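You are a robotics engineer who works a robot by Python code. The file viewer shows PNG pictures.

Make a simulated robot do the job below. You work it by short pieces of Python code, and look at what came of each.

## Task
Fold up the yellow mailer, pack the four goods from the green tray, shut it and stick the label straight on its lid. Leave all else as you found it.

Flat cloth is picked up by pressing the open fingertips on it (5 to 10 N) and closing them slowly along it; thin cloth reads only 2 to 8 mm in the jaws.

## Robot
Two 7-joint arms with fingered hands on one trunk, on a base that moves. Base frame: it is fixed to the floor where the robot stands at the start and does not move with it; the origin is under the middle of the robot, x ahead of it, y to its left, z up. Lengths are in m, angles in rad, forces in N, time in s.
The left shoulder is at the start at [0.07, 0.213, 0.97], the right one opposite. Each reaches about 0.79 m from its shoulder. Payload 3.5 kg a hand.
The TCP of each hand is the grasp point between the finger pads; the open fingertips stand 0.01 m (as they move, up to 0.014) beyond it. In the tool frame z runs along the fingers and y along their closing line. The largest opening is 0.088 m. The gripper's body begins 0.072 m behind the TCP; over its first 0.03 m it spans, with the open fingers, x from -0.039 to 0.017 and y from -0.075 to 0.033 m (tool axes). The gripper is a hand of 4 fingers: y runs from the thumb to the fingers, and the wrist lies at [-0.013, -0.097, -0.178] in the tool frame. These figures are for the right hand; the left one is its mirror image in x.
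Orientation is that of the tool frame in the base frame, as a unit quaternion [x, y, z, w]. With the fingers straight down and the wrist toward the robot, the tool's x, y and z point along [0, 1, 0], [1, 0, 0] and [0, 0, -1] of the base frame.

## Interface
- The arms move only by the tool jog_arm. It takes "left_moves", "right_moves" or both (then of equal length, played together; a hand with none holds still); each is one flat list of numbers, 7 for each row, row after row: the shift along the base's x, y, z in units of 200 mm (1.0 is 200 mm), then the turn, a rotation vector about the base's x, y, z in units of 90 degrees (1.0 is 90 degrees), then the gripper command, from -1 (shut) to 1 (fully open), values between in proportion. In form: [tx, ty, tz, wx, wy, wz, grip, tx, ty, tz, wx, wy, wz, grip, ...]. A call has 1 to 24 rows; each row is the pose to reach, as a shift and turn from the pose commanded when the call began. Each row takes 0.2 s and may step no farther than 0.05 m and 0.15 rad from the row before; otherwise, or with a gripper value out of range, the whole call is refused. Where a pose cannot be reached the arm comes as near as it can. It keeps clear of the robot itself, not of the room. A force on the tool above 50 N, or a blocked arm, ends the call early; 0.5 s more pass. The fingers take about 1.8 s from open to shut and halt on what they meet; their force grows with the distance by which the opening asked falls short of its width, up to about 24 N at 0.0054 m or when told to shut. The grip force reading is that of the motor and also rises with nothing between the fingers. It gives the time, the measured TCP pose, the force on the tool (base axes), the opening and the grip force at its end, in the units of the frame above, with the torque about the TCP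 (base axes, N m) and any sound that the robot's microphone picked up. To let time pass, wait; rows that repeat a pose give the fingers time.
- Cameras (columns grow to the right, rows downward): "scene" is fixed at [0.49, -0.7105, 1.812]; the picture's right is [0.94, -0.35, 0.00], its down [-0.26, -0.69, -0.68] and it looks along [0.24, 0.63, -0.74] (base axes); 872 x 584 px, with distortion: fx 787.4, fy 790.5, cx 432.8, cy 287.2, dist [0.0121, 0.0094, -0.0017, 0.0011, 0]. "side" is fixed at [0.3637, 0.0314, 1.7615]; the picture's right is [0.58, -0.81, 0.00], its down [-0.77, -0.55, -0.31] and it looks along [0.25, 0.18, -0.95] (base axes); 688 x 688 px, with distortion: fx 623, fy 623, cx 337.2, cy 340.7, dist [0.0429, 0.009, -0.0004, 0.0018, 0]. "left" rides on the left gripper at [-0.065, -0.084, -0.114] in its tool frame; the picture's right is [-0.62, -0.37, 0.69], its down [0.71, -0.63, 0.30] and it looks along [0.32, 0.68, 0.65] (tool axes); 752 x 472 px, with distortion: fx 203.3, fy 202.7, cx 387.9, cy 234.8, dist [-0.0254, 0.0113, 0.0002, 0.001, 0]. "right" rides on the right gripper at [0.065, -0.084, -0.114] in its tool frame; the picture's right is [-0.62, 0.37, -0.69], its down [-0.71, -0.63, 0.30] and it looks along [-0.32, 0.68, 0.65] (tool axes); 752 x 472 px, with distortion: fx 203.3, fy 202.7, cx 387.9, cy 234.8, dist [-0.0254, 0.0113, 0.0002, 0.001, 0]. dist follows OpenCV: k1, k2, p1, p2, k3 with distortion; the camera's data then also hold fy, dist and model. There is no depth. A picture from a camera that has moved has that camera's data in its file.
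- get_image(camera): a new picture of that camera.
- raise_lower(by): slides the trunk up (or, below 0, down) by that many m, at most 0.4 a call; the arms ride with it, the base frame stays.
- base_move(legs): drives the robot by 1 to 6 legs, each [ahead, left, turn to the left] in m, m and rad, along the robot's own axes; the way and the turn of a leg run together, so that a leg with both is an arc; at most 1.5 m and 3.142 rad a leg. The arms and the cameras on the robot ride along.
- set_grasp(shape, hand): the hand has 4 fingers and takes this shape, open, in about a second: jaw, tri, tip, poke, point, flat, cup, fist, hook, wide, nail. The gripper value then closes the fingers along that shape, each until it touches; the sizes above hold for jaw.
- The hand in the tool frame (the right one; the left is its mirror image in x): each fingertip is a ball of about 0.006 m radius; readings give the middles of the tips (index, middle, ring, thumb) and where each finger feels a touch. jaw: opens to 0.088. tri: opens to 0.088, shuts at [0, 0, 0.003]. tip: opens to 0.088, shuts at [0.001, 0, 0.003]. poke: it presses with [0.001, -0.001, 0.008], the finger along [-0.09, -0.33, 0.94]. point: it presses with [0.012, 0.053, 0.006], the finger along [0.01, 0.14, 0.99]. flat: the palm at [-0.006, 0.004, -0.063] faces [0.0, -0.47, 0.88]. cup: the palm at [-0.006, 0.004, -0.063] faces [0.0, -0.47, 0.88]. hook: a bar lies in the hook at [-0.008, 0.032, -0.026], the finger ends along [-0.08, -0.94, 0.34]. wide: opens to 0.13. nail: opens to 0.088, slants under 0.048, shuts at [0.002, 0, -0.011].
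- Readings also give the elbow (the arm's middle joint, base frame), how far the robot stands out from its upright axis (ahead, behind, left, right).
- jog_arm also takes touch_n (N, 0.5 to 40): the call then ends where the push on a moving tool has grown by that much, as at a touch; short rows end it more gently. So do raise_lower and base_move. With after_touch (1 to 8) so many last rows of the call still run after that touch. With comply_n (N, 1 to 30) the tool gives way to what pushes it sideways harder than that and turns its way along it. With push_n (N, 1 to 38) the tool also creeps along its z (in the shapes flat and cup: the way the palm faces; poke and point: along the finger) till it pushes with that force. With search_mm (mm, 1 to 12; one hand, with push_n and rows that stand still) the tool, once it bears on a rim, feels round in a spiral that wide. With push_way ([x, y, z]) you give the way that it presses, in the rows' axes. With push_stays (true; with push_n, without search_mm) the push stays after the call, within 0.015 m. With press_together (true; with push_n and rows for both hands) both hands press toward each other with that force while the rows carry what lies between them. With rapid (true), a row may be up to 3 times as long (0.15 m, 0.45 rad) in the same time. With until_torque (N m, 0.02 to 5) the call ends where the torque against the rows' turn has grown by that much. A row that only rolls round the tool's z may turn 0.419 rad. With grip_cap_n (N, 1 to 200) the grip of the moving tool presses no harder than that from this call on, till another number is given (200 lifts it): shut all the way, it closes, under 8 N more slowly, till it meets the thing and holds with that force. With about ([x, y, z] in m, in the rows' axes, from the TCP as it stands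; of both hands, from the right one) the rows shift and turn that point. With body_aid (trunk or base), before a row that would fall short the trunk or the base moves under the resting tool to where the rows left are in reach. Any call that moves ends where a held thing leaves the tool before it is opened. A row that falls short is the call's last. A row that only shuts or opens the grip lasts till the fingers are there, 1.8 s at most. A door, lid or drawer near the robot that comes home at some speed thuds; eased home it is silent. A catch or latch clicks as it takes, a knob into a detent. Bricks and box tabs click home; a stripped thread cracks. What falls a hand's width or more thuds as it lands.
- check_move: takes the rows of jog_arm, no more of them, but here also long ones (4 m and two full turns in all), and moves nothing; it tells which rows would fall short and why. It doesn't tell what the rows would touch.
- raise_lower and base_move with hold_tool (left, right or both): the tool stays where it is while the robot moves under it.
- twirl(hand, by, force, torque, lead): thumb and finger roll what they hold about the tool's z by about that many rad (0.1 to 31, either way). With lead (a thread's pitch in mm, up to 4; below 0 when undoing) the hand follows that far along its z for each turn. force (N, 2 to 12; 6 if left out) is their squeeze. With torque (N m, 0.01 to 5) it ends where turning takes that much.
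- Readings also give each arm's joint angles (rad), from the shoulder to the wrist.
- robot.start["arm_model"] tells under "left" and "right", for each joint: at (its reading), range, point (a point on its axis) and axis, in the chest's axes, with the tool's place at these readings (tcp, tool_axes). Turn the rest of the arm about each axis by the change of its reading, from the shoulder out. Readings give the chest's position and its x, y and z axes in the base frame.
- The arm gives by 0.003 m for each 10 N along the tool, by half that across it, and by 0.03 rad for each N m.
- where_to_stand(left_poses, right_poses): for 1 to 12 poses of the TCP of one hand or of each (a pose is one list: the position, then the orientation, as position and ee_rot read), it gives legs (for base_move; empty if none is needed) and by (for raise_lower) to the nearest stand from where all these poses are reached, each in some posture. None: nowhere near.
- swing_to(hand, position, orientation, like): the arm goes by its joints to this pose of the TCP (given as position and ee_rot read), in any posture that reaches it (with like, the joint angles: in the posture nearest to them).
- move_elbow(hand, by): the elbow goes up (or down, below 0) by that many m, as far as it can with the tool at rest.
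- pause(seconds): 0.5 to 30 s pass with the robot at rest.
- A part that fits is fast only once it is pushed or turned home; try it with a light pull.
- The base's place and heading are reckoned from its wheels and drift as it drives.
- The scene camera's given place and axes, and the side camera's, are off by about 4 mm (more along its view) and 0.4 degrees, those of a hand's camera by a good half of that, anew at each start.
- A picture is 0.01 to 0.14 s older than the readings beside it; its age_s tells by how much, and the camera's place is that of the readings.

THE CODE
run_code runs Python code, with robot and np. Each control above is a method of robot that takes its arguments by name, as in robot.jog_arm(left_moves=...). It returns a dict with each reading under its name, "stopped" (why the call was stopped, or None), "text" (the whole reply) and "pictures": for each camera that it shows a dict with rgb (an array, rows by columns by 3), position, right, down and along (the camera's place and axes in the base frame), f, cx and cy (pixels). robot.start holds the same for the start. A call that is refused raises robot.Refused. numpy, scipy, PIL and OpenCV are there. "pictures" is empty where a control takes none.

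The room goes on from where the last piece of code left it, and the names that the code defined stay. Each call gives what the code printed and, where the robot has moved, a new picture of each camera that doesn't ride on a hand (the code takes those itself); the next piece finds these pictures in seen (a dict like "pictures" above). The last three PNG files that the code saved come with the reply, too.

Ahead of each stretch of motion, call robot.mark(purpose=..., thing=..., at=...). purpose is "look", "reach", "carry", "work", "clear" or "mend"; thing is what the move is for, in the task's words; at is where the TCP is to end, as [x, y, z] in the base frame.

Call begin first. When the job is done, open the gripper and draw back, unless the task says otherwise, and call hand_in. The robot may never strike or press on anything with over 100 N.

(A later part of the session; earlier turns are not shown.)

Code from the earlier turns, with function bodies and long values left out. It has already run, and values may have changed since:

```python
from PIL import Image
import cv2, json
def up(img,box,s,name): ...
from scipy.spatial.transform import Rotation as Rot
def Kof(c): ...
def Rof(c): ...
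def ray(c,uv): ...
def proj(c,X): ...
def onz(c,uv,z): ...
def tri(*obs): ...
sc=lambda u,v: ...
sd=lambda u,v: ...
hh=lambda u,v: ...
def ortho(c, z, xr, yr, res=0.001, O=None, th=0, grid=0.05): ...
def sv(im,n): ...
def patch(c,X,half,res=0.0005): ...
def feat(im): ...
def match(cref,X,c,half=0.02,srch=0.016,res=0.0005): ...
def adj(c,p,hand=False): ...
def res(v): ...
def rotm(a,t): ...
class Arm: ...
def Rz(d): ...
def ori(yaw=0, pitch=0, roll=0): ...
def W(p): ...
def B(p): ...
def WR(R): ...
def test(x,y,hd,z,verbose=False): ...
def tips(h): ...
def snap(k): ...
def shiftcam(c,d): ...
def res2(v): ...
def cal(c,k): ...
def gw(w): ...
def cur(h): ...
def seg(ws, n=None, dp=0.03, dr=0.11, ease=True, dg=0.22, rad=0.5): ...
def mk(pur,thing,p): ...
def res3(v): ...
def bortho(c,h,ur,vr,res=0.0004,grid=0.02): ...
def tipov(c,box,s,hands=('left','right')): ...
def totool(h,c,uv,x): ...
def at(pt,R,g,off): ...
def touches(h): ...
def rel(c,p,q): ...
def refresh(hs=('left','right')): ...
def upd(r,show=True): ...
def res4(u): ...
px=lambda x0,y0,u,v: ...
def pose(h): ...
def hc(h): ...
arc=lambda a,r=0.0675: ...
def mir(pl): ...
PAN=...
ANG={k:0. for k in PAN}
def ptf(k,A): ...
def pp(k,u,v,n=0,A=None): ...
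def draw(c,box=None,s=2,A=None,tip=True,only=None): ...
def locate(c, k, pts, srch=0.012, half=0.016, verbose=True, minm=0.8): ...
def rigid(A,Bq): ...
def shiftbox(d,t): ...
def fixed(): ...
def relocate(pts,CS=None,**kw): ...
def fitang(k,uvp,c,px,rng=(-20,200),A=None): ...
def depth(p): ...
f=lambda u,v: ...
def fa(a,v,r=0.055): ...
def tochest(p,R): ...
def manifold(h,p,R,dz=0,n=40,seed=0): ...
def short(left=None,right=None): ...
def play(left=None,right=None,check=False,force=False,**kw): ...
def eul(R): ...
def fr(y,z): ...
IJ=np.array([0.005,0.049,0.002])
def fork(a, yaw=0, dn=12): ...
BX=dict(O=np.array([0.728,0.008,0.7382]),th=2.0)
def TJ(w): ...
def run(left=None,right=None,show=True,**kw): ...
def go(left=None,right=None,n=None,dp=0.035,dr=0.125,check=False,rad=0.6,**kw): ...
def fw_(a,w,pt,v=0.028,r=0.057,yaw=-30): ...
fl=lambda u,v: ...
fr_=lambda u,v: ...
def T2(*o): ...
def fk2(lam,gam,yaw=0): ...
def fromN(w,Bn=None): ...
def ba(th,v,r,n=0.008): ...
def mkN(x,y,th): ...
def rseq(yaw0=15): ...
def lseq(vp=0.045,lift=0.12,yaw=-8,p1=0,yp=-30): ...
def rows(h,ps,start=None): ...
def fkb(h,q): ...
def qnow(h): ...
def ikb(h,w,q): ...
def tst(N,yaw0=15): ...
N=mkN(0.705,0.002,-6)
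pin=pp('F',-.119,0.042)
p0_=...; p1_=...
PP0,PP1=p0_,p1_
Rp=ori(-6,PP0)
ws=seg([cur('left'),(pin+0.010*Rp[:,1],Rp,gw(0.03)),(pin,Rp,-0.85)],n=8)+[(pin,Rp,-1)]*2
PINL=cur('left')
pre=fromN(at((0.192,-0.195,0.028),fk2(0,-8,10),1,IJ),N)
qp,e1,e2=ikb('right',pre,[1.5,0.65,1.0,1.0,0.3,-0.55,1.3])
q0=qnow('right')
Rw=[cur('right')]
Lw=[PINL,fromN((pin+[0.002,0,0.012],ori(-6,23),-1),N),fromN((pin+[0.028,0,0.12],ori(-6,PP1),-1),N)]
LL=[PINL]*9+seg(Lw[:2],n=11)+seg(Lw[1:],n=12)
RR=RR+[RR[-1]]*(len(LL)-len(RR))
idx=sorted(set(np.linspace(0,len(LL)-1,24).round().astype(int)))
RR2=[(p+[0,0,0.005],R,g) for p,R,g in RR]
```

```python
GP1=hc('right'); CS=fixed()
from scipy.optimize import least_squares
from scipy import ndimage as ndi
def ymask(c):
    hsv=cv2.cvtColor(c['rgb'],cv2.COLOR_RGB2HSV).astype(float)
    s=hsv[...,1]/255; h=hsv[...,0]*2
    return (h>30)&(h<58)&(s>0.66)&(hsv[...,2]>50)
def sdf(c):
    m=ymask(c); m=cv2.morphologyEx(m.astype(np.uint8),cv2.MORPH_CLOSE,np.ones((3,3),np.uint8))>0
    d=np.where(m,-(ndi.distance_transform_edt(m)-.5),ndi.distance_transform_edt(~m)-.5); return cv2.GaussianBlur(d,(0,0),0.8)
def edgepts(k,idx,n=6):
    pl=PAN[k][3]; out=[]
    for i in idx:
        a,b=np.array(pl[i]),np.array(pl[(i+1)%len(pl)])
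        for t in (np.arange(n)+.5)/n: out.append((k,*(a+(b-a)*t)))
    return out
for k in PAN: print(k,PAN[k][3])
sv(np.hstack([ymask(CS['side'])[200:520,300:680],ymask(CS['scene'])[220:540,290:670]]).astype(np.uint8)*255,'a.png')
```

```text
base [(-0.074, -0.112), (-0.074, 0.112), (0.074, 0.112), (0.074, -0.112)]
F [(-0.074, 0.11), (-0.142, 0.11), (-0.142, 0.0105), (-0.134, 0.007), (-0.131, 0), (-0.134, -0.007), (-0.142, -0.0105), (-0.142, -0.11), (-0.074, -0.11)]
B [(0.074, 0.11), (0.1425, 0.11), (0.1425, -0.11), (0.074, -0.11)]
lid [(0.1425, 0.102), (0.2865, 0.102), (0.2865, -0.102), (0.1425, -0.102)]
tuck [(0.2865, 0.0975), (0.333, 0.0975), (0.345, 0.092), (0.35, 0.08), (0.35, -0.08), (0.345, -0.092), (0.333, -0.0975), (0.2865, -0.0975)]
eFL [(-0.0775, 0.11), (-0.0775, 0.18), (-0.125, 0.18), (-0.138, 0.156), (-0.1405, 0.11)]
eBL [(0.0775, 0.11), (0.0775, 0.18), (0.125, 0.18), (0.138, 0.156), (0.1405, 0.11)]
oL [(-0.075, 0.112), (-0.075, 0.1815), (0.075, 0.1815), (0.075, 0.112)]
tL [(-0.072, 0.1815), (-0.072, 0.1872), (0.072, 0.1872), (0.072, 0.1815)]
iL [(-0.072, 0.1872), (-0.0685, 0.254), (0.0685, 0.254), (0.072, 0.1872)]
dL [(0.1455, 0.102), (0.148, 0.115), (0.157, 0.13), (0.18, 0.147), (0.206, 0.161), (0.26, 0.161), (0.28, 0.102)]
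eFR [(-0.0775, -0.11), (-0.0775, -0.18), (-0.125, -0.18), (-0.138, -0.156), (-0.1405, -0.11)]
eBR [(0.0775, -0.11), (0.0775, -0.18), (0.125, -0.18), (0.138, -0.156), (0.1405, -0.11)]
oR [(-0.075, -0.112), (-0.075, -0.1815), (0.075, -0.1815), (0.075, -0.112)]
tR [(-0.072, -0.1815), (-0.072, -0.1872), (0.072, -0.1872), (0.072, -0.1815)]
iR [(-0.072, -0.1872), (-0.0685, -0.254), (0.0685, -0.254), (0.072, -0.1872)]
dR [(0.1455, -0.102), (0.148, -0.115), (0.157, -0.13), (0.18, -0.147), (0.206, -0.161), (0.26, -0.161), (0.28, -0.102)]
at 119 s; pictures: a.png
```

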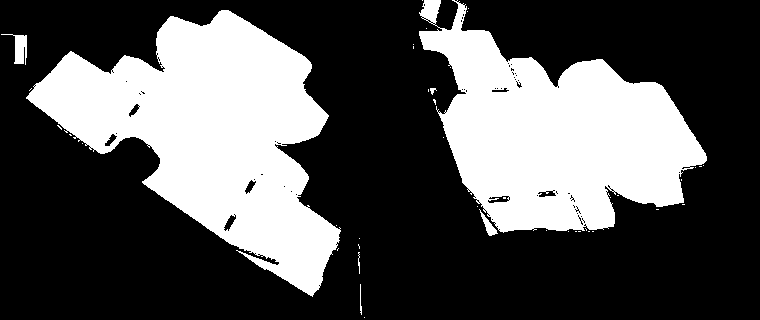

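```python
def sfit(cams,E,names,x0,A0=None,prior=None,scale=1.0):
    # names: of x,y,h,yaw,pitch,roll or hinge keys
    D=[sdf(c) for c in cams]
    def model(x,E=E):
        d=dict(zip(names,x)); A={**ANG,**(A0 or {}),**{k:v for k,v in d.items() if k in ANG}}
        R=Rz(d.get('yaw',0))@rotm([0,1,0],np.radians(d.get('pitch',0)))@rotm([1,0,0],np.radians(d.get('roll',0))); t=np.array([d.get(k,0) for k in 'xyh'])/1000
        T={k:ptf(k,A) for k in set(e[0] for e in E)}
        return np.array([R@(T[k][0]@[u,v,0]+T[k][1])+t for k,u,v in E])
    def res(x):
        X=BX['O']+model(x)@Rz(BX['th']).T; o=[]
        for c,d in zip(cams,D):
            uv=proj(c,X); o.append(ndi.map_coordinates(d,[uv[:,1],uv[:,0]],order=1,mode='constant',cval=20))
        if prior: o.append(np.array([(x[names.index(k)]-m)/s for k,(m,s) in prior.items()]))
        return np.concatenate(o)
    x=np.array(x0,float)
    for sc in(6,2,scale): x=least_squares(res,x,loss='cauchy',f_scale=sc,diff_step=None).x
    r=res(x); print(dict(zip(names,x.round(1).tolist())),'inl',(np.abs(r)<1.2).mean().round(2))
    return x,model
E=edgepts('tuck',[0,3,6])+edgepts('dL',[2,3,4,5],4)+edgepts('dR',[1,2,3,4,5],4)+edgepts('eBR',[2,3],4)+edgepts('eBL',[2,3],3)+edgepts('iL',[1,2])+edgepts('oL',[2],3)
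nm=['x','y','h','yaw','pitch','roll','B','lid','tuck']
x,mod=sfit([CS['side'],CS['scene']],E,nm,[-10,0,95,-3,17,0,3,3,0],prior={'B':(3,4),'lid':(3,4),'tuck':(0,4)})
Q=[('lid',.16,-.102),('lid',.19,-.102),('dR',.16,-.132),('dR',.19,-.152),('dR',.21,-.161),('dR',.26,-.161),('eBR',.125,-.18),('eBR',.138,-.156),('tuck',.35,-.08),('tuck',.35,.08),('F',-.119,.042),('base',-.074,.042)]
for q,p in zip(Q,mod(x,Q)): print(q,p)
for c,n_,bx in((CS['side'],'a.png',(300,180,688,520)),(CS['scene'],'b.png',(300,230,680,520))):
    im=tipov(c,bx,3); uv=(proj(c,BX['O']+mod(x)@Rz(BX['th']).T)-bx[:2]+.5)*3
    for u in uv: cv2.circle(im,(int(u[0]),int(u[1])),2,(0,0,255),-1)
    sv(im,n_)
```

```text
{'x': -15.1, 'y': 1.4, 'h': 92.3, 'yaw': 0.9, 'pitch': 20.7, 'roll': 0.7, 'B': 5.8, 'lid': 1.5, 'tuck': -1.6} inl 0.87
('lid', 0.16, -0.102) [ 0.1388 -0.0983  0.0443]
('lid', 0.19, -0.102) [ 0.168  -0.0979  0.0373]
('dR', 0.16, -0.132) [ 0.1392 -0.1283  0.0439]
('dR', 0.19, -0.152) [ 0.1686 -0.1479  0.0367]
('dR', 0.21, -0.161) [ 0.1882 -0.1566  0.032 ]
('dR', 0.26, -0.161) [ 0.2368 -0.1559  0.0205]
('eBR', 0.125, -0.18) [ 0.1058 -0.1768  0.0519]
('eBR', 0.138, -0.156) [ 0.1181 -0.1526  0.0488]
('tuck', 0.35, -0.08) [ 0.323  -0.0736 -0.001 ]
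('tuck', 0.35, 0.08) [0.3212 0.0863 0.0008]
('F', -0.119, 0.042) [-0.0926  0.0417  0.164 ]
('base', -0.074, 0.042) [-0.0845  0.0423  0.1198]
at 119 s; pictures: a.png, b.png
```

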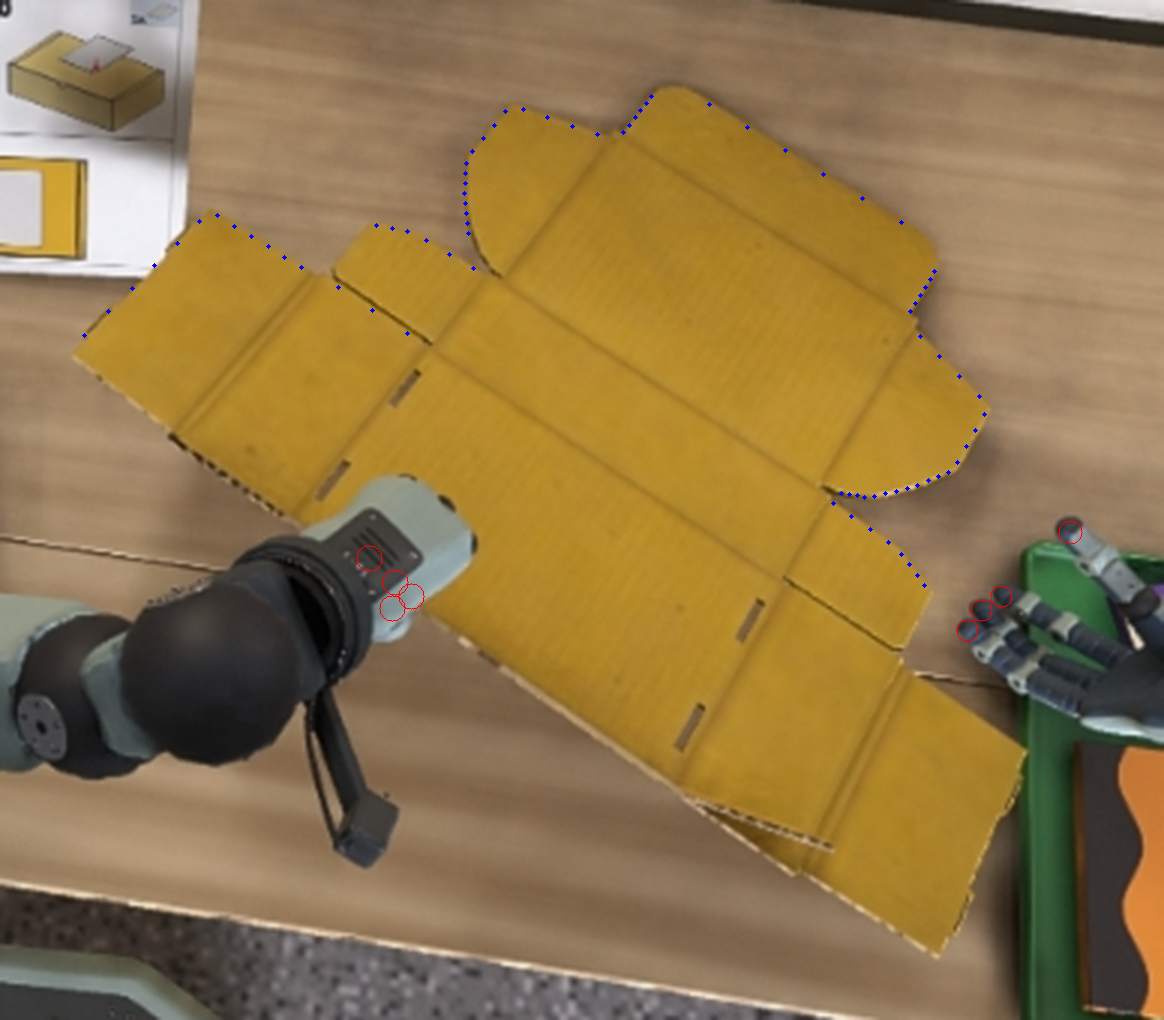

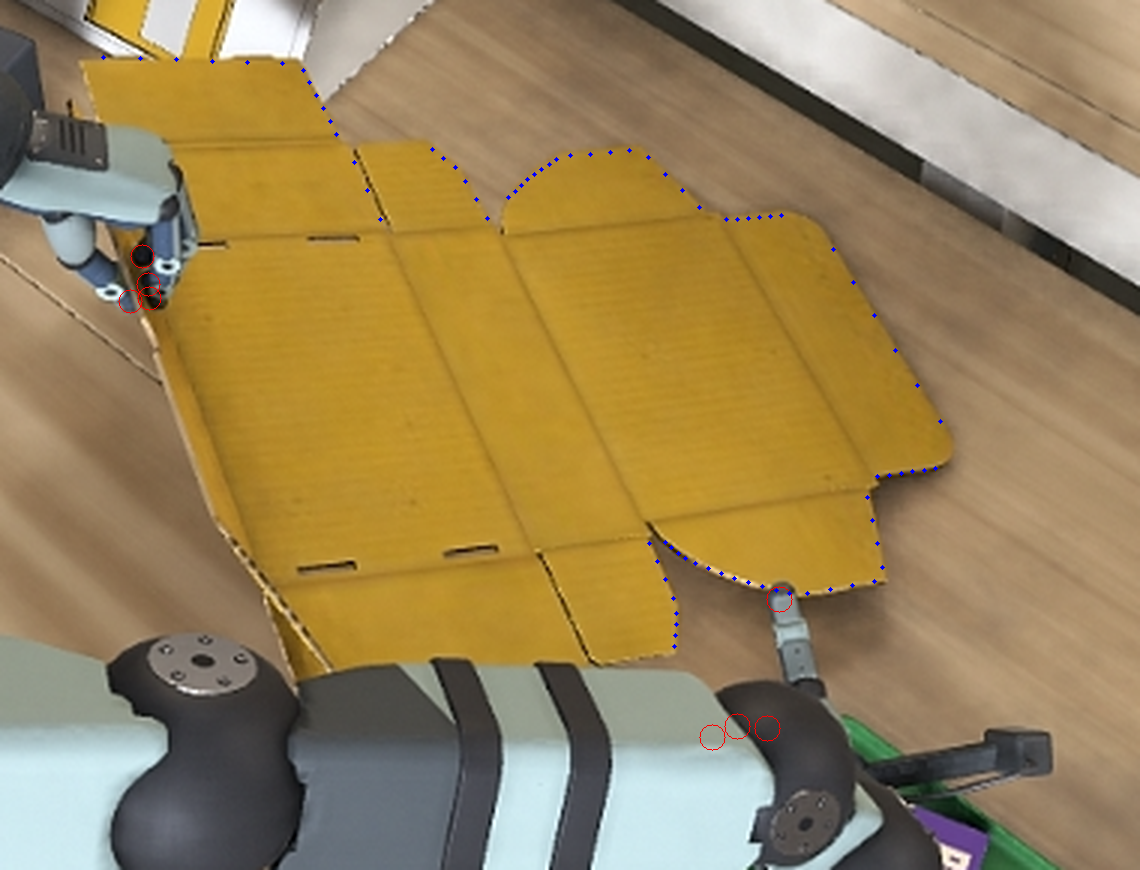

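```python
cl=cur('left'); cr=cur('right'); print(eul(cl[1]) if 'eul' in globals() else '')
def plan(back=0.018,yaw=-14,pl=18,yawR=10,yp=-35,ppi=18,chk=True):
    L1=(cl[0]+[-back,-0.008,0],ori(yaw,8),-1)
    L2=(np.array([-0.097-0.028-back,0.032,0.042]),ori(yaw,pl),-1)
    L3=(L2[0]+[-0.01,0,0.035],ori(yaw-5,pl),gw(0.02))
    L4=(np.array([-0.028-back-0.035,0.0,0.07]),ori(yp,ppi),-1)
    L5=(np.array([-0.028-back-0.03,-0.02,0.012]),ori(yp,ppi),-1)
    R1=at((0.172-back,-0.16,0.021),fk2(0,-8,yawR),1,IJ)
    R2=at((0.173-back,-0.102,0.018),fk2(0,-5,yawR),1,IJ)
    R3=at((0.165-back,-0.100,0.022),fk2(3,0,yawR),1,IJ)
    return [L1,L1,L2,L3,L4,L5],[R1,R2,R3]
for back in (0.01,0.018,0.025):
    for yaw,pl in((-8,18),(-14,18),(-14,10)):
        Lp,Rp_=plan(back,yaw,pl); print(back,yaw,pl,short(left=Lp,right=Rp_))
```

```text
[-10.4  10.1  -0.1]
0.01 -8 18 None
0.01 -14 18 None
0.01 -14 10 left hand would fall short: row 5, 6 (row 5: joint 3, 7 at its end (1 is at the shoulder); short by 0.052 m and 0.209 rad; another posture of the arm reaches the last pose; with body_aid the robot looks for a place from which the rows are in reach)
0.018 -8 18 None
0.018 -14 18 None
0.018 -14 10 left hand would fall short: row 5, 6 (row 5: joint 3, 7 at its end (1 is at the shoulder); short by 0.048 m and 0.192 rad; another posture of the arm reaches the last pose; with body_aid the robot looks for a place from which the rows are in reach)
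0.025 -8 18 None
0.025 -14 18 None
0.025 -14 10 left hand would fall short: row 5, 6 (row 5: joint 3, 7 at its end (1 is at the shoulder); short by 0.044 m and 0.175 rad; another posture of the arm reaches the last pose; with body_aid the robot looks for a place from which the rows are in reach)
at 119 s; pictures: scene, side
```

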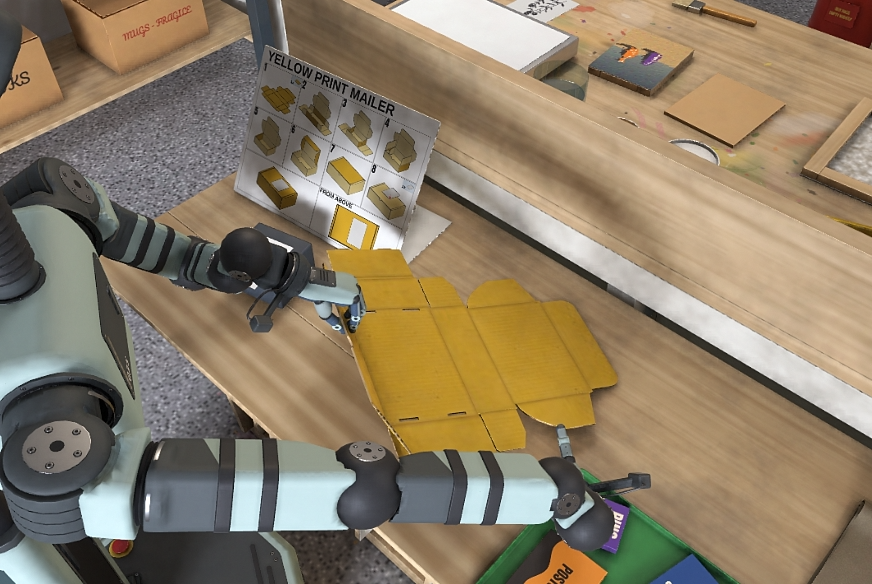

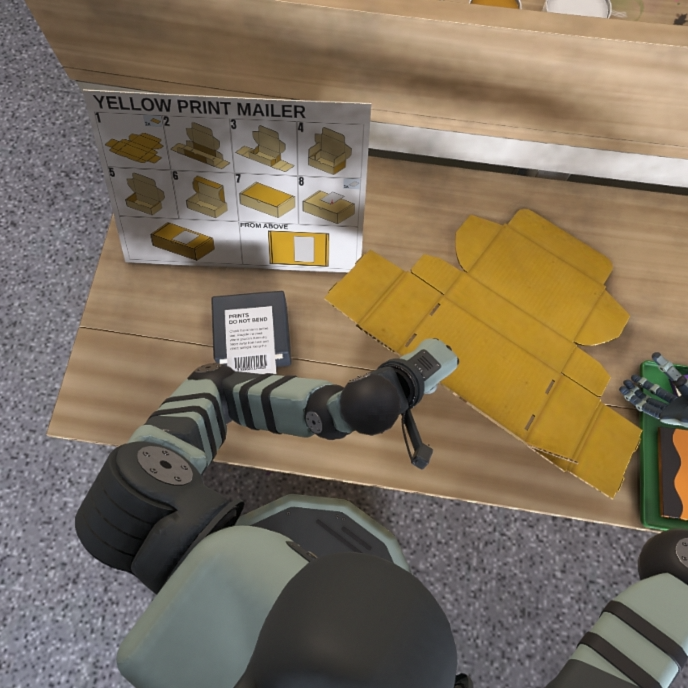

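```python
back=0.02
Lp,Rp_=plan(back,-12,20)
mk('reach','back wall and lid of the mailer',Rp_[1][0])
RR=seg([cur('right'),Rp_[0],Rp_[1]],n=10); LL=seg([cur('left'),Lp[0]],n=5)
r=play(left=LL,right=RR)
print(tips('right'))
CS=fixed(); x,mod=sfit([CS['side'],CS['scene']],E,nm,x+np.r_[-20,-6,np.zeros(7)],prior={'B':(3,4),'lid':(3,4),'tuck':(0,4)})
for q,p in zip(Q,mod(x,Q)): print(q,p)
sv(tipov(CS['side'],(400,200,688,480),3),'a.png'); sv(tipov(hc('right'),(150,100,600,472),2.4),'b.png')
```

```text
t 121.4 stopped: None
  l box [-0.1163  0.0337  0.1599] F [ 0.3  0.1 -0.8] w 0.0 gf 18.4 q [0.487, 0.344, 2.264, 2.435, -0.297, 1.869, -2.662]
  r box [ 0.1483 -0.1004  0.0671] F [ 0.5 -0.3 -1.1] w 0.0863 gf 0.1 q [1.368, 0.213, 1.143, 0.351, 0.524, -1.031, 0.916]
  | left_touch: [[-0.0065, -0.0009, 0.0025], [0.0084, -0.0054, 0.0027], -, [-0.0007, -0.006, 0.002]]
  | right_touch: [[0.0106, 0.031, -0.0326], -, -, -]
[[ 0.1529 -0.1045  0.017 ]
 [ 0.1382 -0.0994  0.019 ]
 [ 0.1246 -0.1003  0.0163]
 [ 0.1498 -0.095   0.1169]]
{'x': -33.7, 'y': -2.4, 'h': 92.1, 'yaw': 4.7, 'pitch': 19.6, 'roll': -0.1, 'B': 5.1, 'lid': 0.4, 'tuck': -0.4} inl 0.73
('lid', 0.16, -0.102) [ 0.1276 -0.0914  0.0469]
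('lid', 0.19, -0.102) [ 0.1566 -0.089   0.0396]
('dR', 0.16, -0.132) [ 0.1301 -0.1213  0.047 ]
('dR', 0.19, -0.152) [ 0.1607 -0.1389  0.0397]
('dR', 0.21, -0.161) [ 0.1808 -0.1462  0.0348]
('dR', 0.26, -0.161) [ 0.2291 -0.1422  0.0227]
('eBR', 0.125, -0.18) [ 0.1003 -0.172   0.0557]
('eBR', 0.138, -0.156) [ 0.1108 -0.147   0.0524]
('tuck', 0.35, -0.08) [ 0.3093 -0.0543  0.0002]
('tuck', 0.35, 0.08) [ 0.296   0.1051 -0.0001]
('F', -0.119, 0.042) [-0.1152  0.033   0.1618]
('base', -0.074, 0.042) [-0.1063  0.0337  0.1177]
at 121 s; pictures: scene, side, a.png, b.png
```

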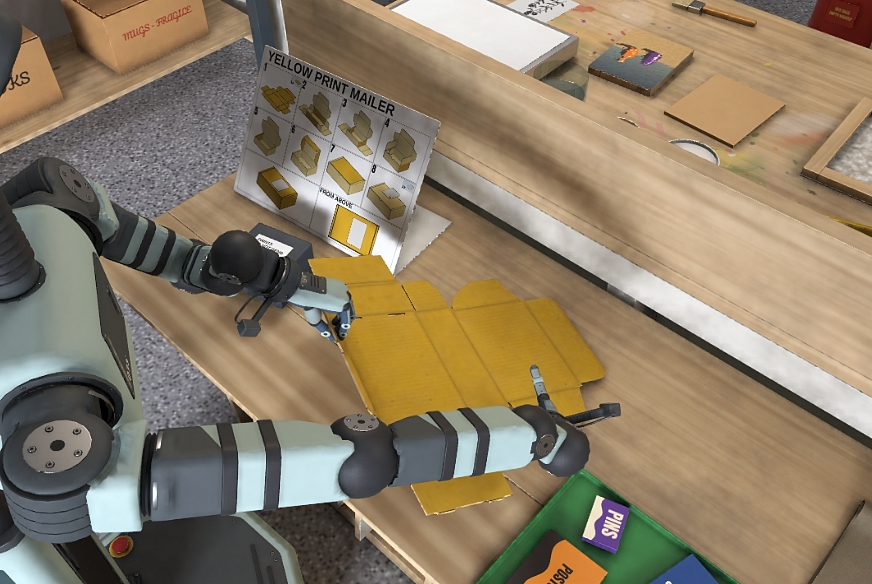

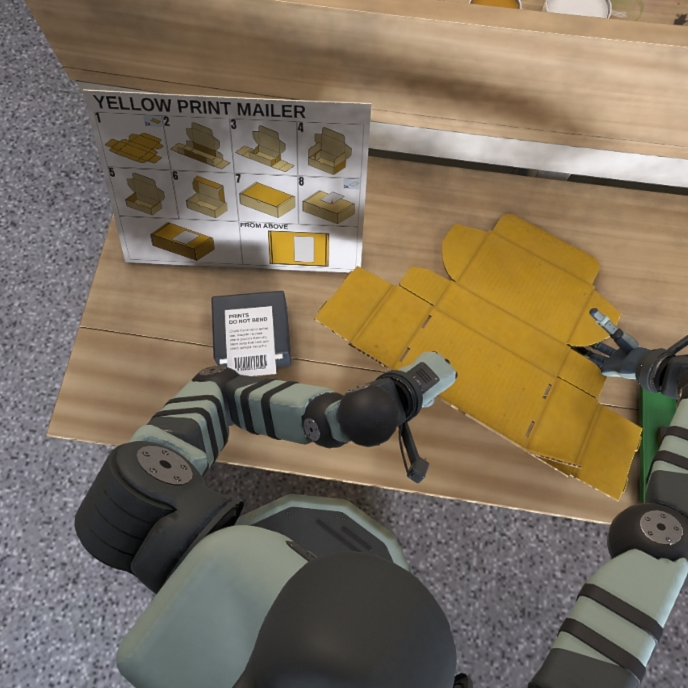

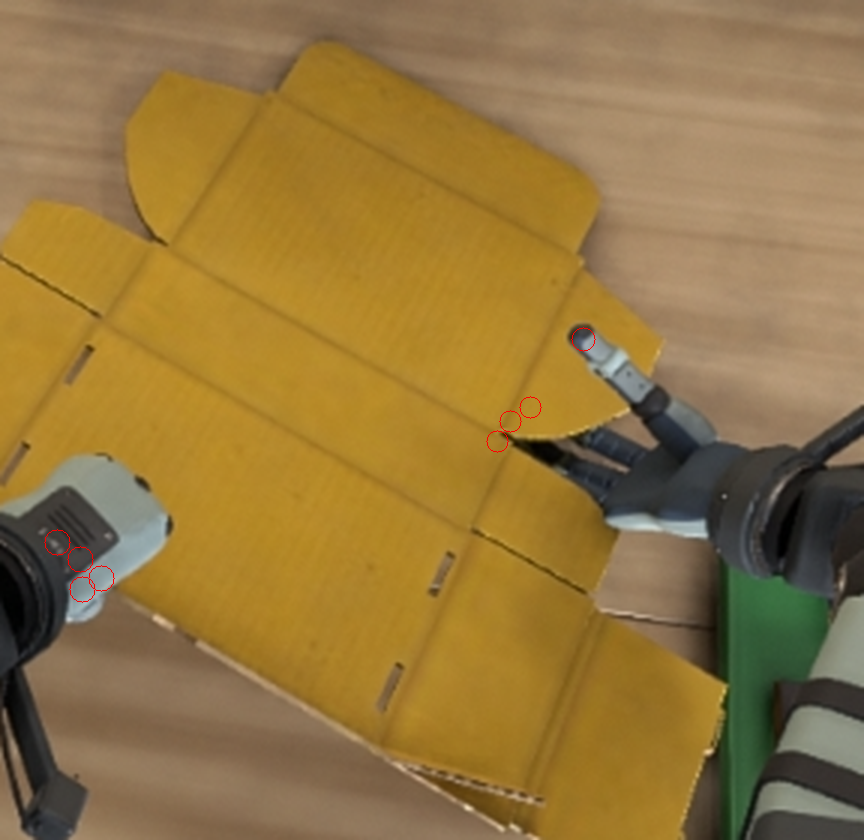

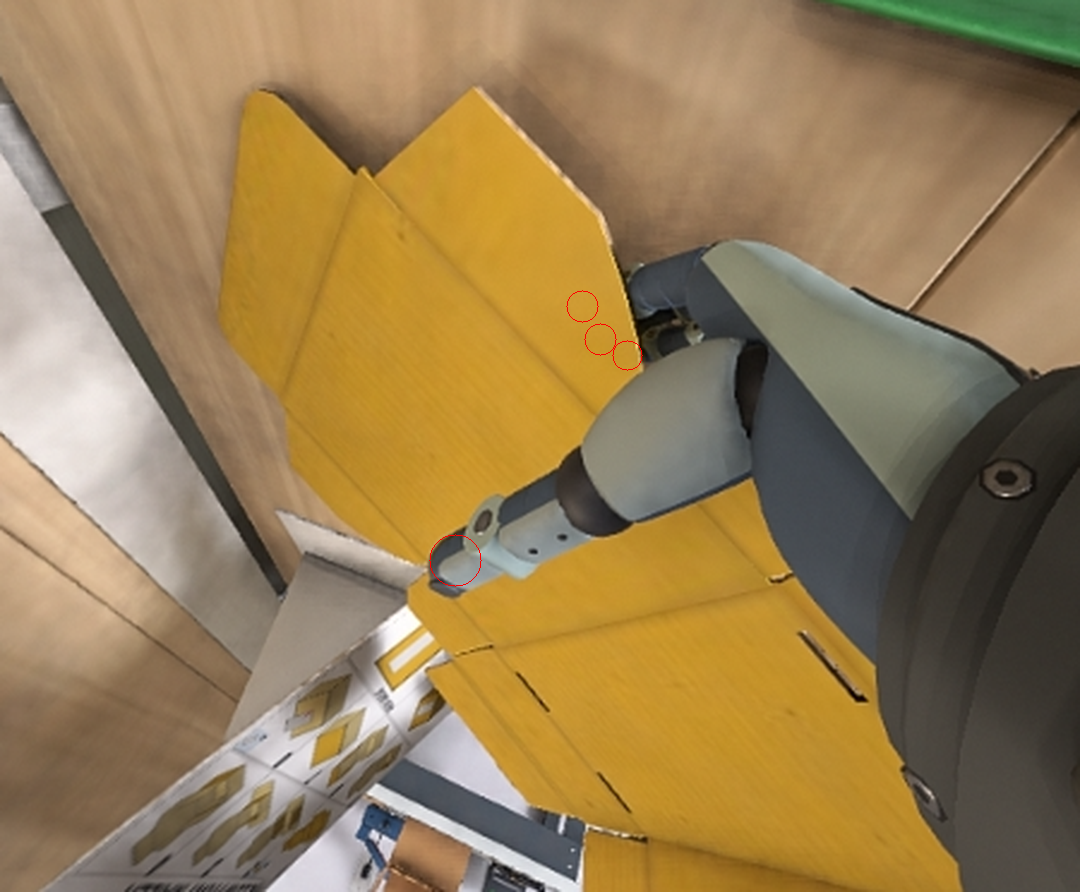

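```python
L2=(np.array([-0.146,0.032,0.039]),ori(-8,22),-1)
R3=at((0.143,-0.101,0.021),fk2(4,4,10),1,IJ)
mk('carry','mailer blank',L2[0])
cl=cur('left')
LL=seg([cl,((cl[0]+L2[0])/2+[-0.004,0,0],ori(-10,15),-1),L2],n=10); RR=seg([cur('right'),R3],n=10)
r=play(left=LL,right=RR)
print(tips('right'))
CS=fixed(); x,mod=sfit([CS['side'],CS['scene']],E,nm,[-43,-5,8,4.7,-6,0,2,0,0],prior={'B':(3,4),'lid':(0,4),'tuck':(0,4)})
for q,p in zip(Q,mod(x,Q)): print(q,p)
sv(tipov(CS['side'],(300,200,688,520),3),'a.png'); sv(tipov(hc('right'),(150,100,600,472),2.4),'b.png')
```

```text
t 123.9 stopped: None
  l box [-0.147   0.0326  0.0398] F [-0.2  0.2  3. ] w 0.0 gf 17.8 q [1.1, 0.518, 1.312, 2.318, 0.784, 1.693, -0.66]
  r box [ 0.1333 -0.1056  0.0695] F [ 1.3  0.1 -0.3] w 0.0854 gf 0.1 q [1.278, 0.394, 1.429, 0.585, 0.539, -0.904, 0.738]
  | left_touch: [[-0.006, -0.0014, 0.0037], [0.0083, -0.0041, 0.005], [0.0225, -0.008, 0.0008], [0.0001, -0.0074, 0.0013]]
  | right_touch: [-, -, [-0.0311, 0.0299, -0.054], -]
[[ 0.142  -0.1009  0.0212]
 [ 0.1276 -0.0966  0.0214]
 [ 0.1143 -0.0969  0.0175]
 [ 0.1302 -0.1086  0.1194]]
{'x': -50.7, 'y': -3.6, 'h': 17.0, 'yaw': 4.4, 'pitch': -3.0, 'roll': -1.1, 'B': 2.5, 'lid': 3.7, 'tuck': -1.1} inl 0.74
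('lid', 0.16, -0.102) [ 0.1159 -0.093   0.033 ]
('lid', 0.19, -0.102) [ 0.1454 -0.0907  0.0378]
('dR', 0.16, -0.132) [ 0.1182 -0.1229  0.0335]
('dR', 0.19, -0.152) [ 0.1492 -0.1405  0.0387]
('dR', 0.21, -0.161) [ 0.1696 -0.1479  0.0421]
('dR', 0.26, -0.161) [ 0.2188 -0.144   0.0501]
('eBR', 0.125, -0.18) [ 0.0872 -0.1735  0.03  ]
('eBR', 0.138, -0.156) [ 0.0983 -0.1485  0.0308]
('tuck', 0.35, -0.08) [ 0.3014 -0.0563  0.0618]
('tuck', 0.35, 0.08) [0.2893 0.1032 0.0588]
('F', -0.119, 0.042) [-0.1527  0.0314  0.0505]
('base', -0.074, 0.042) [-0.1276  0.0326  0.0132]
at 124 s; pictures: scene, side, a.png, b.png
```

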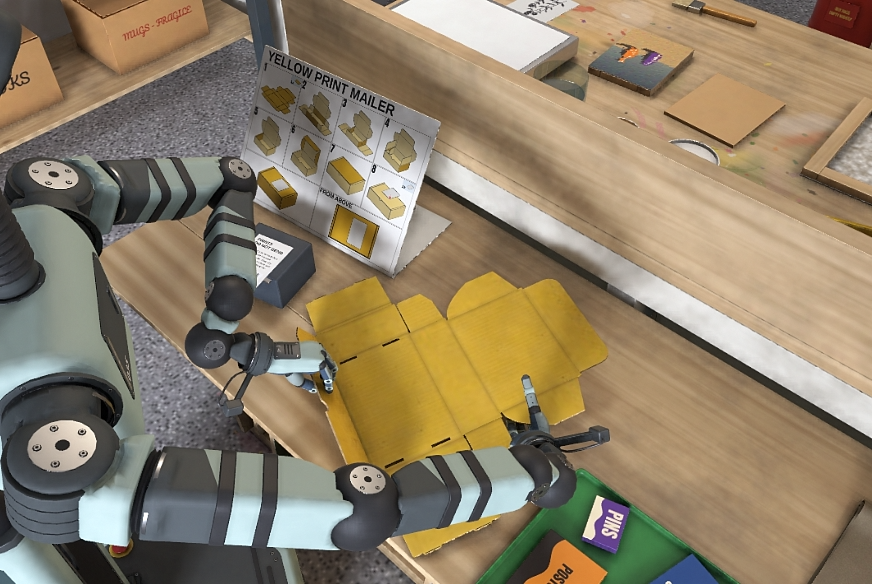

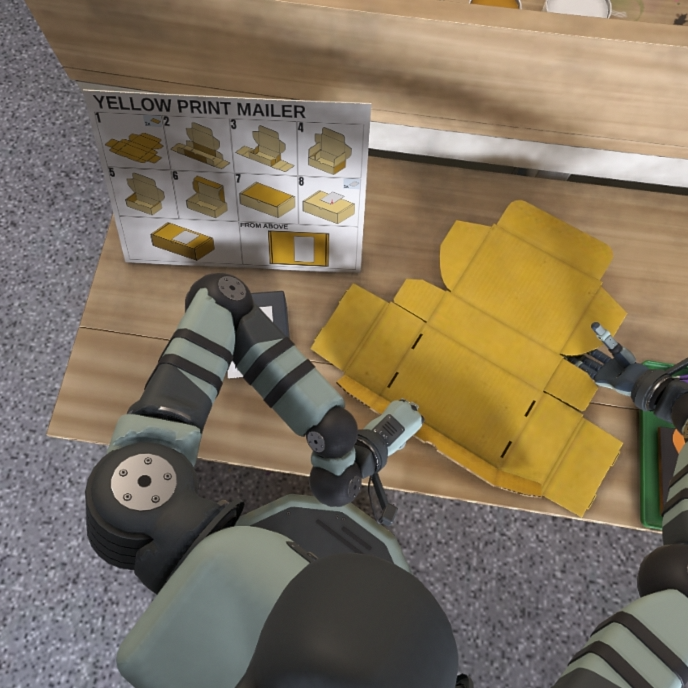

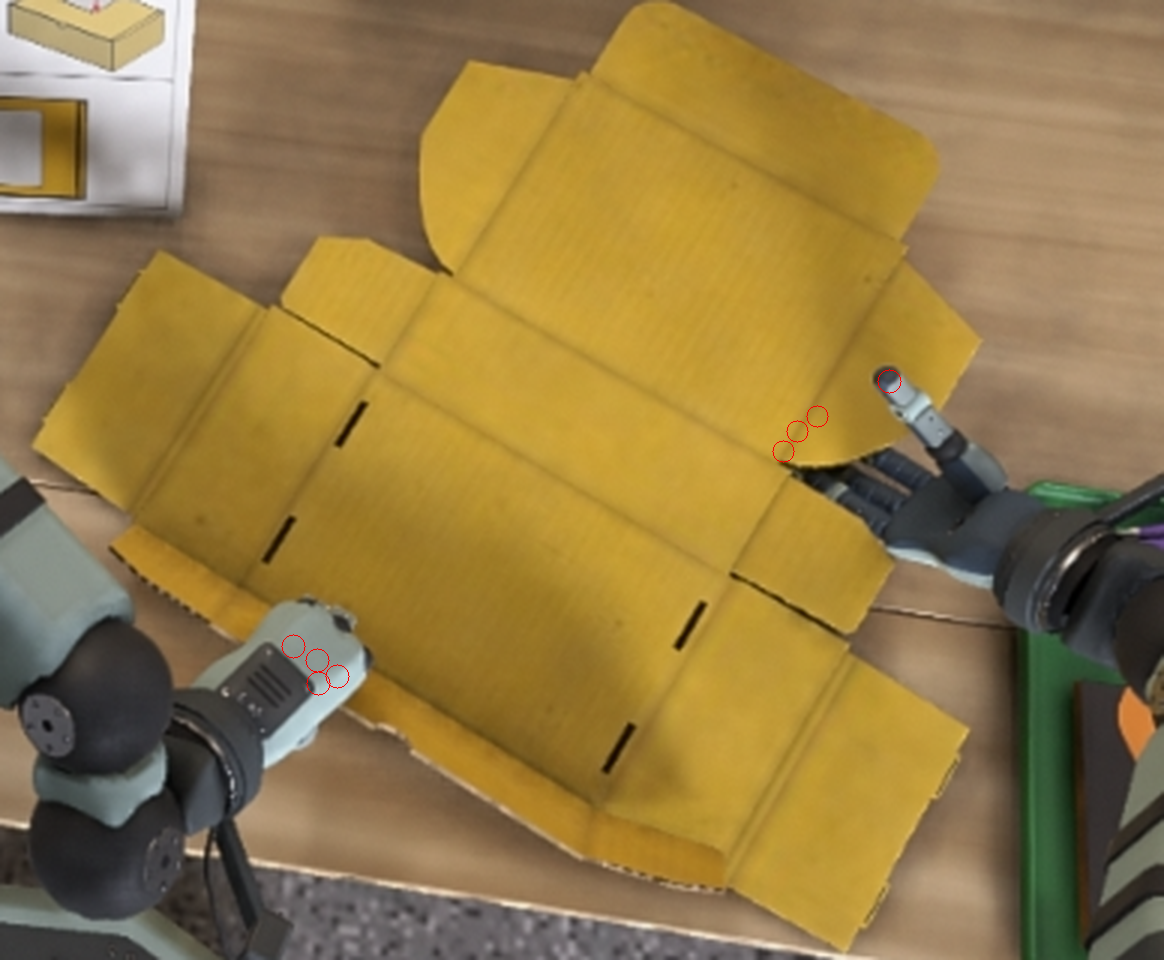

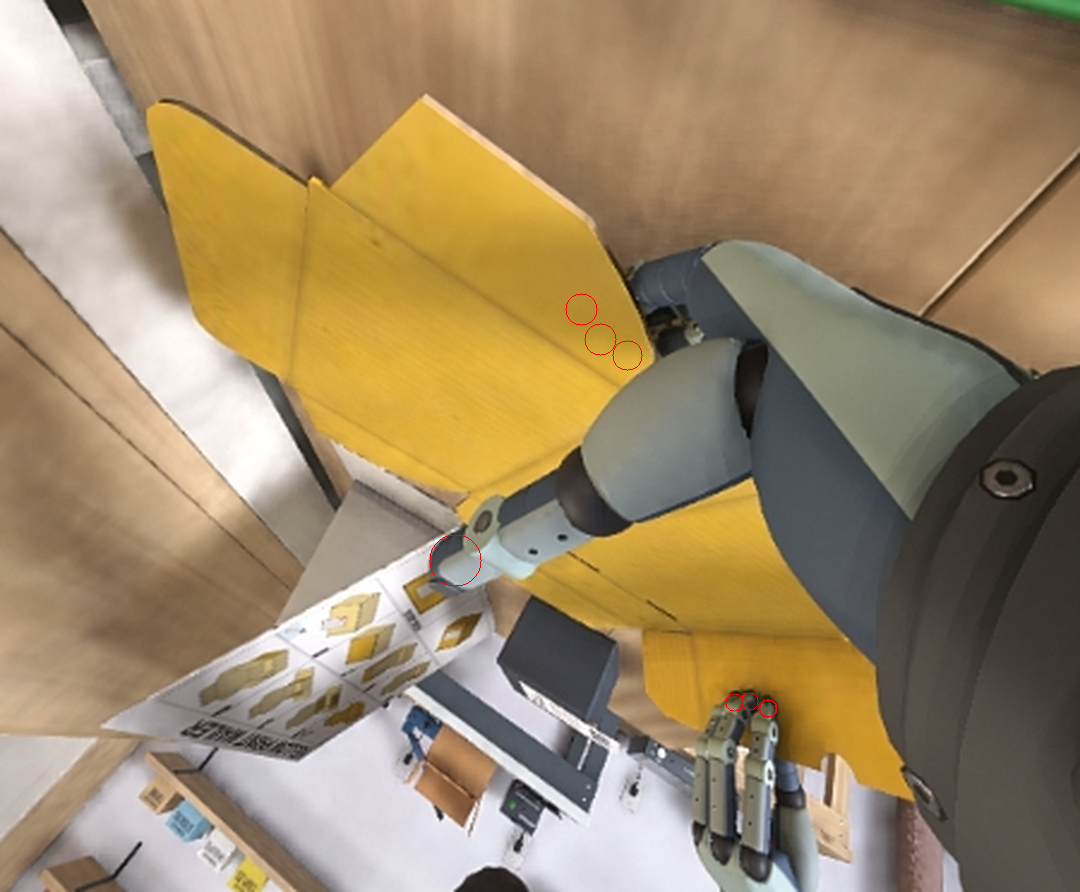

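```python
shiftbox([-0.050,-0.004],4.4)
cl=cur('left'); print(cl[0],eul(cl[1]))
Rh=ori(-26,22)
w=[cl,(cl[0]+[-0.004,0,0.008],cl[1],gw(0.018)),(cl[0]+[-0.016,-0.004,0.036],ori(-16,22),gw(0.018)),(np.array([-0.05,-0.005,0.082]),Rh,-0.9),(np.array([-0.022,-0.025,0.045]),Rh,-1),(np.array([-0.022,-0.025,0.019]),Rh,-1)]
LL=seg(w,n=14,dg=0.12,dp=0.025)
print(short(left=LL))
mk('reach','base of the mailer',w[-1][0])
r=play(left=LL)
print(tips('left'))
r=play(left=[cur('left')]*7,push_n=20,push_way=[0,0,-1],push_stays=True)
print(tips('left'),tips('right'))
```

```text
box now {'O': array([0.6861, 0.0029, 0.7382]), 'th': np.float64(2.9128641714014334)}
[-0.0939  0.0439  0.0398] [-12.3  22.   -0.1]
None
t 127.3 stopped: None
  l box [-0.0205 -0.0242  0.018 ] F [-0.1  0.7  0.7] w 0.0047 gf 16.6 q [1.71, 0.042, 0.632, 2.002, 0.185, 1.197, -0.534]
  r box [ 0.1747 -0.1148  0.0694] F [-0.3 -0.2 -0.1] w 0.0854 gf 0.2 q [1.281, 0.407, 1.424, 0.611, 0.525, -0.894, 0.749]
  | left_touch: [[-0.0068, 0.0027, 0.003], [0.0067, -0.0009, 0.0019], -, [0.001, -0.0032, 0.0012]]
[[-0.0171 -0.0328  0.0188]
 [-0.0131 -0.0184  0.019 ]
 [-0.0077 -0.0041  0.0194]
 [-0.0247 -0.0222  0.0142]]
t 129.0 stopped: None
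  l box [-0.0214 -0.0234  0.0097] F [-3.8  5.8 21.5] w 0.0047 gf 17.8 q [1.702, 0.007, 0.586, 1.976, 0.136, 1.203, -0.529]
  r box [ 0.1734 -0.1138  0.0712] F [ 1.1 -1.3 -0.2] w 0.0851 gf 0.1 q [1.281, 0.4, 1.417, 0.597, 0.522, -0.901, 0.75]
  | left_mean force: [-2.27, 4.38, 14.34]
  | left_still pressing with: 20
  | left_touch: [[-0.006, 0.004, 0.0046], [0.0095, 0.0022, 0.0059], [0.024, -0.0012, 0.0036], [-0.0007, -0.0027, 0.0038]]
  | right_mean force: [0.52, -0.64, -0.93]
  | right_touch: [-, -, [-0.0239, 0.0456, 0.0008], -]
[[-0.0154 -0.032   0.0088]
 [-0.0128 -0.0171  0.0107]
 [-0.0086 -0.0032  0.0112]
 [-0.0249 -0.0217  0.0084]] [[ 0.1832 -0.1103  0.0229]
 [ 0.1694 -0.1053  0.0213]
 [ 0.1559 -0.1046  0.019 ]
 [ 0.1698 -0.1164  0.1211]]
at 129 s; pictures: scene, side
```

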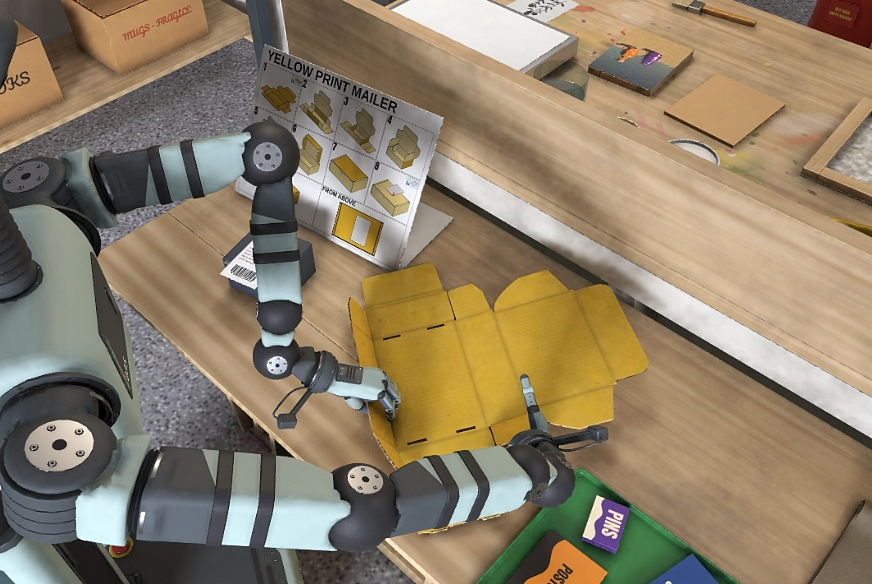

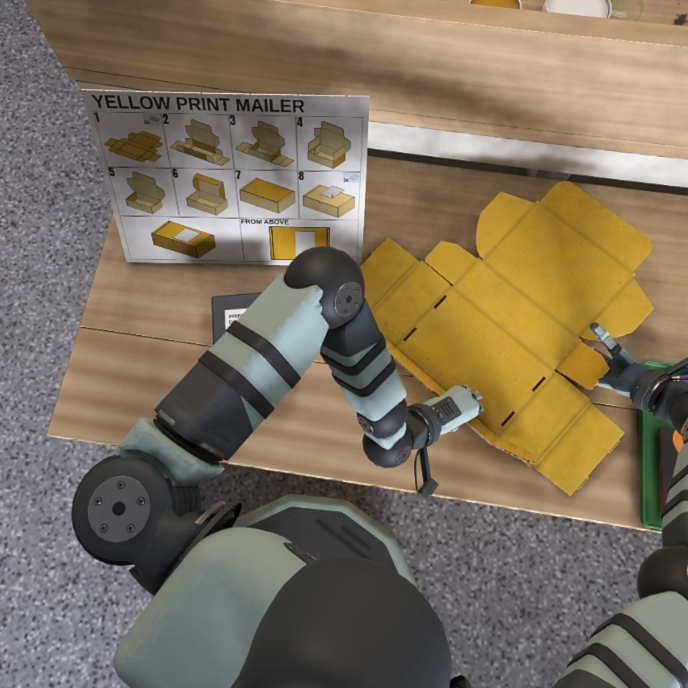

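```python
CS=fixed()
E2=edgepts('tuck',[0,3,6])+edgepts('dL',[2,3,4,5],4)+edgepts('dR',[4,5],4)+edgepts('eBL',[2,3],3)+edgepts('iL',[1,2])+edgepts('iR',[0,1,2])
best=None
for x0 in ([45,0,-8,10,0,0],[40,5,-12,10,0,0],[55,-5,-8,12,0,0]):
    x,mod=sfit([CS['side'],CS['scene']],E2,['x','y','yaw','B','lid','tuck'],x0,prior={'lid':(0,4),'tuck':(0,4)})
print(tips('left'),tips('right'))
sv(tipov(CS['side'],(300,160,688,520),3),'a.png'); sv(tipov(hc('right'),(150,100,600,472),2.4),'b.png'); sv(tipov(hc('left'),(150,50,650,400),2.2),'c.png')
```

```text
{'x': 70.3, 'y': 10.8, 'yaw': -10.5, 'B': 23.1, 'lid': -12.2, 'tuck': -2.0} inl 0.68
{'x': 70.3, 'y': 10.8, 'yaw': -10.5, 'B': 23.1, 'lid': -12.2, 'tuck': -2.0} inl 0.68
{'x': 70.3, 'y': 10.8, 'yaw': -10.5, 'B': 23.1, 'lid': -12.2, 'tuck': -2.0} inl 0.68
[[-0.0154 -0.032   0.0088]
 [-0.0128 -0.0171  0.0107]
 [-0.0086 -0.0032  0.0112]
 [-0.0249 -0.0217  0.0084]] [[ 0.1832 -0.1103  0.0229]
 [ 0.1694 -0.1053  0.0213]
 [ 0.1559 -0.1046  0.019 ]
 [ 0.1698 -0.1164  0.1211]]
at 129 s; pictures: a.png, b.png, c.png
```

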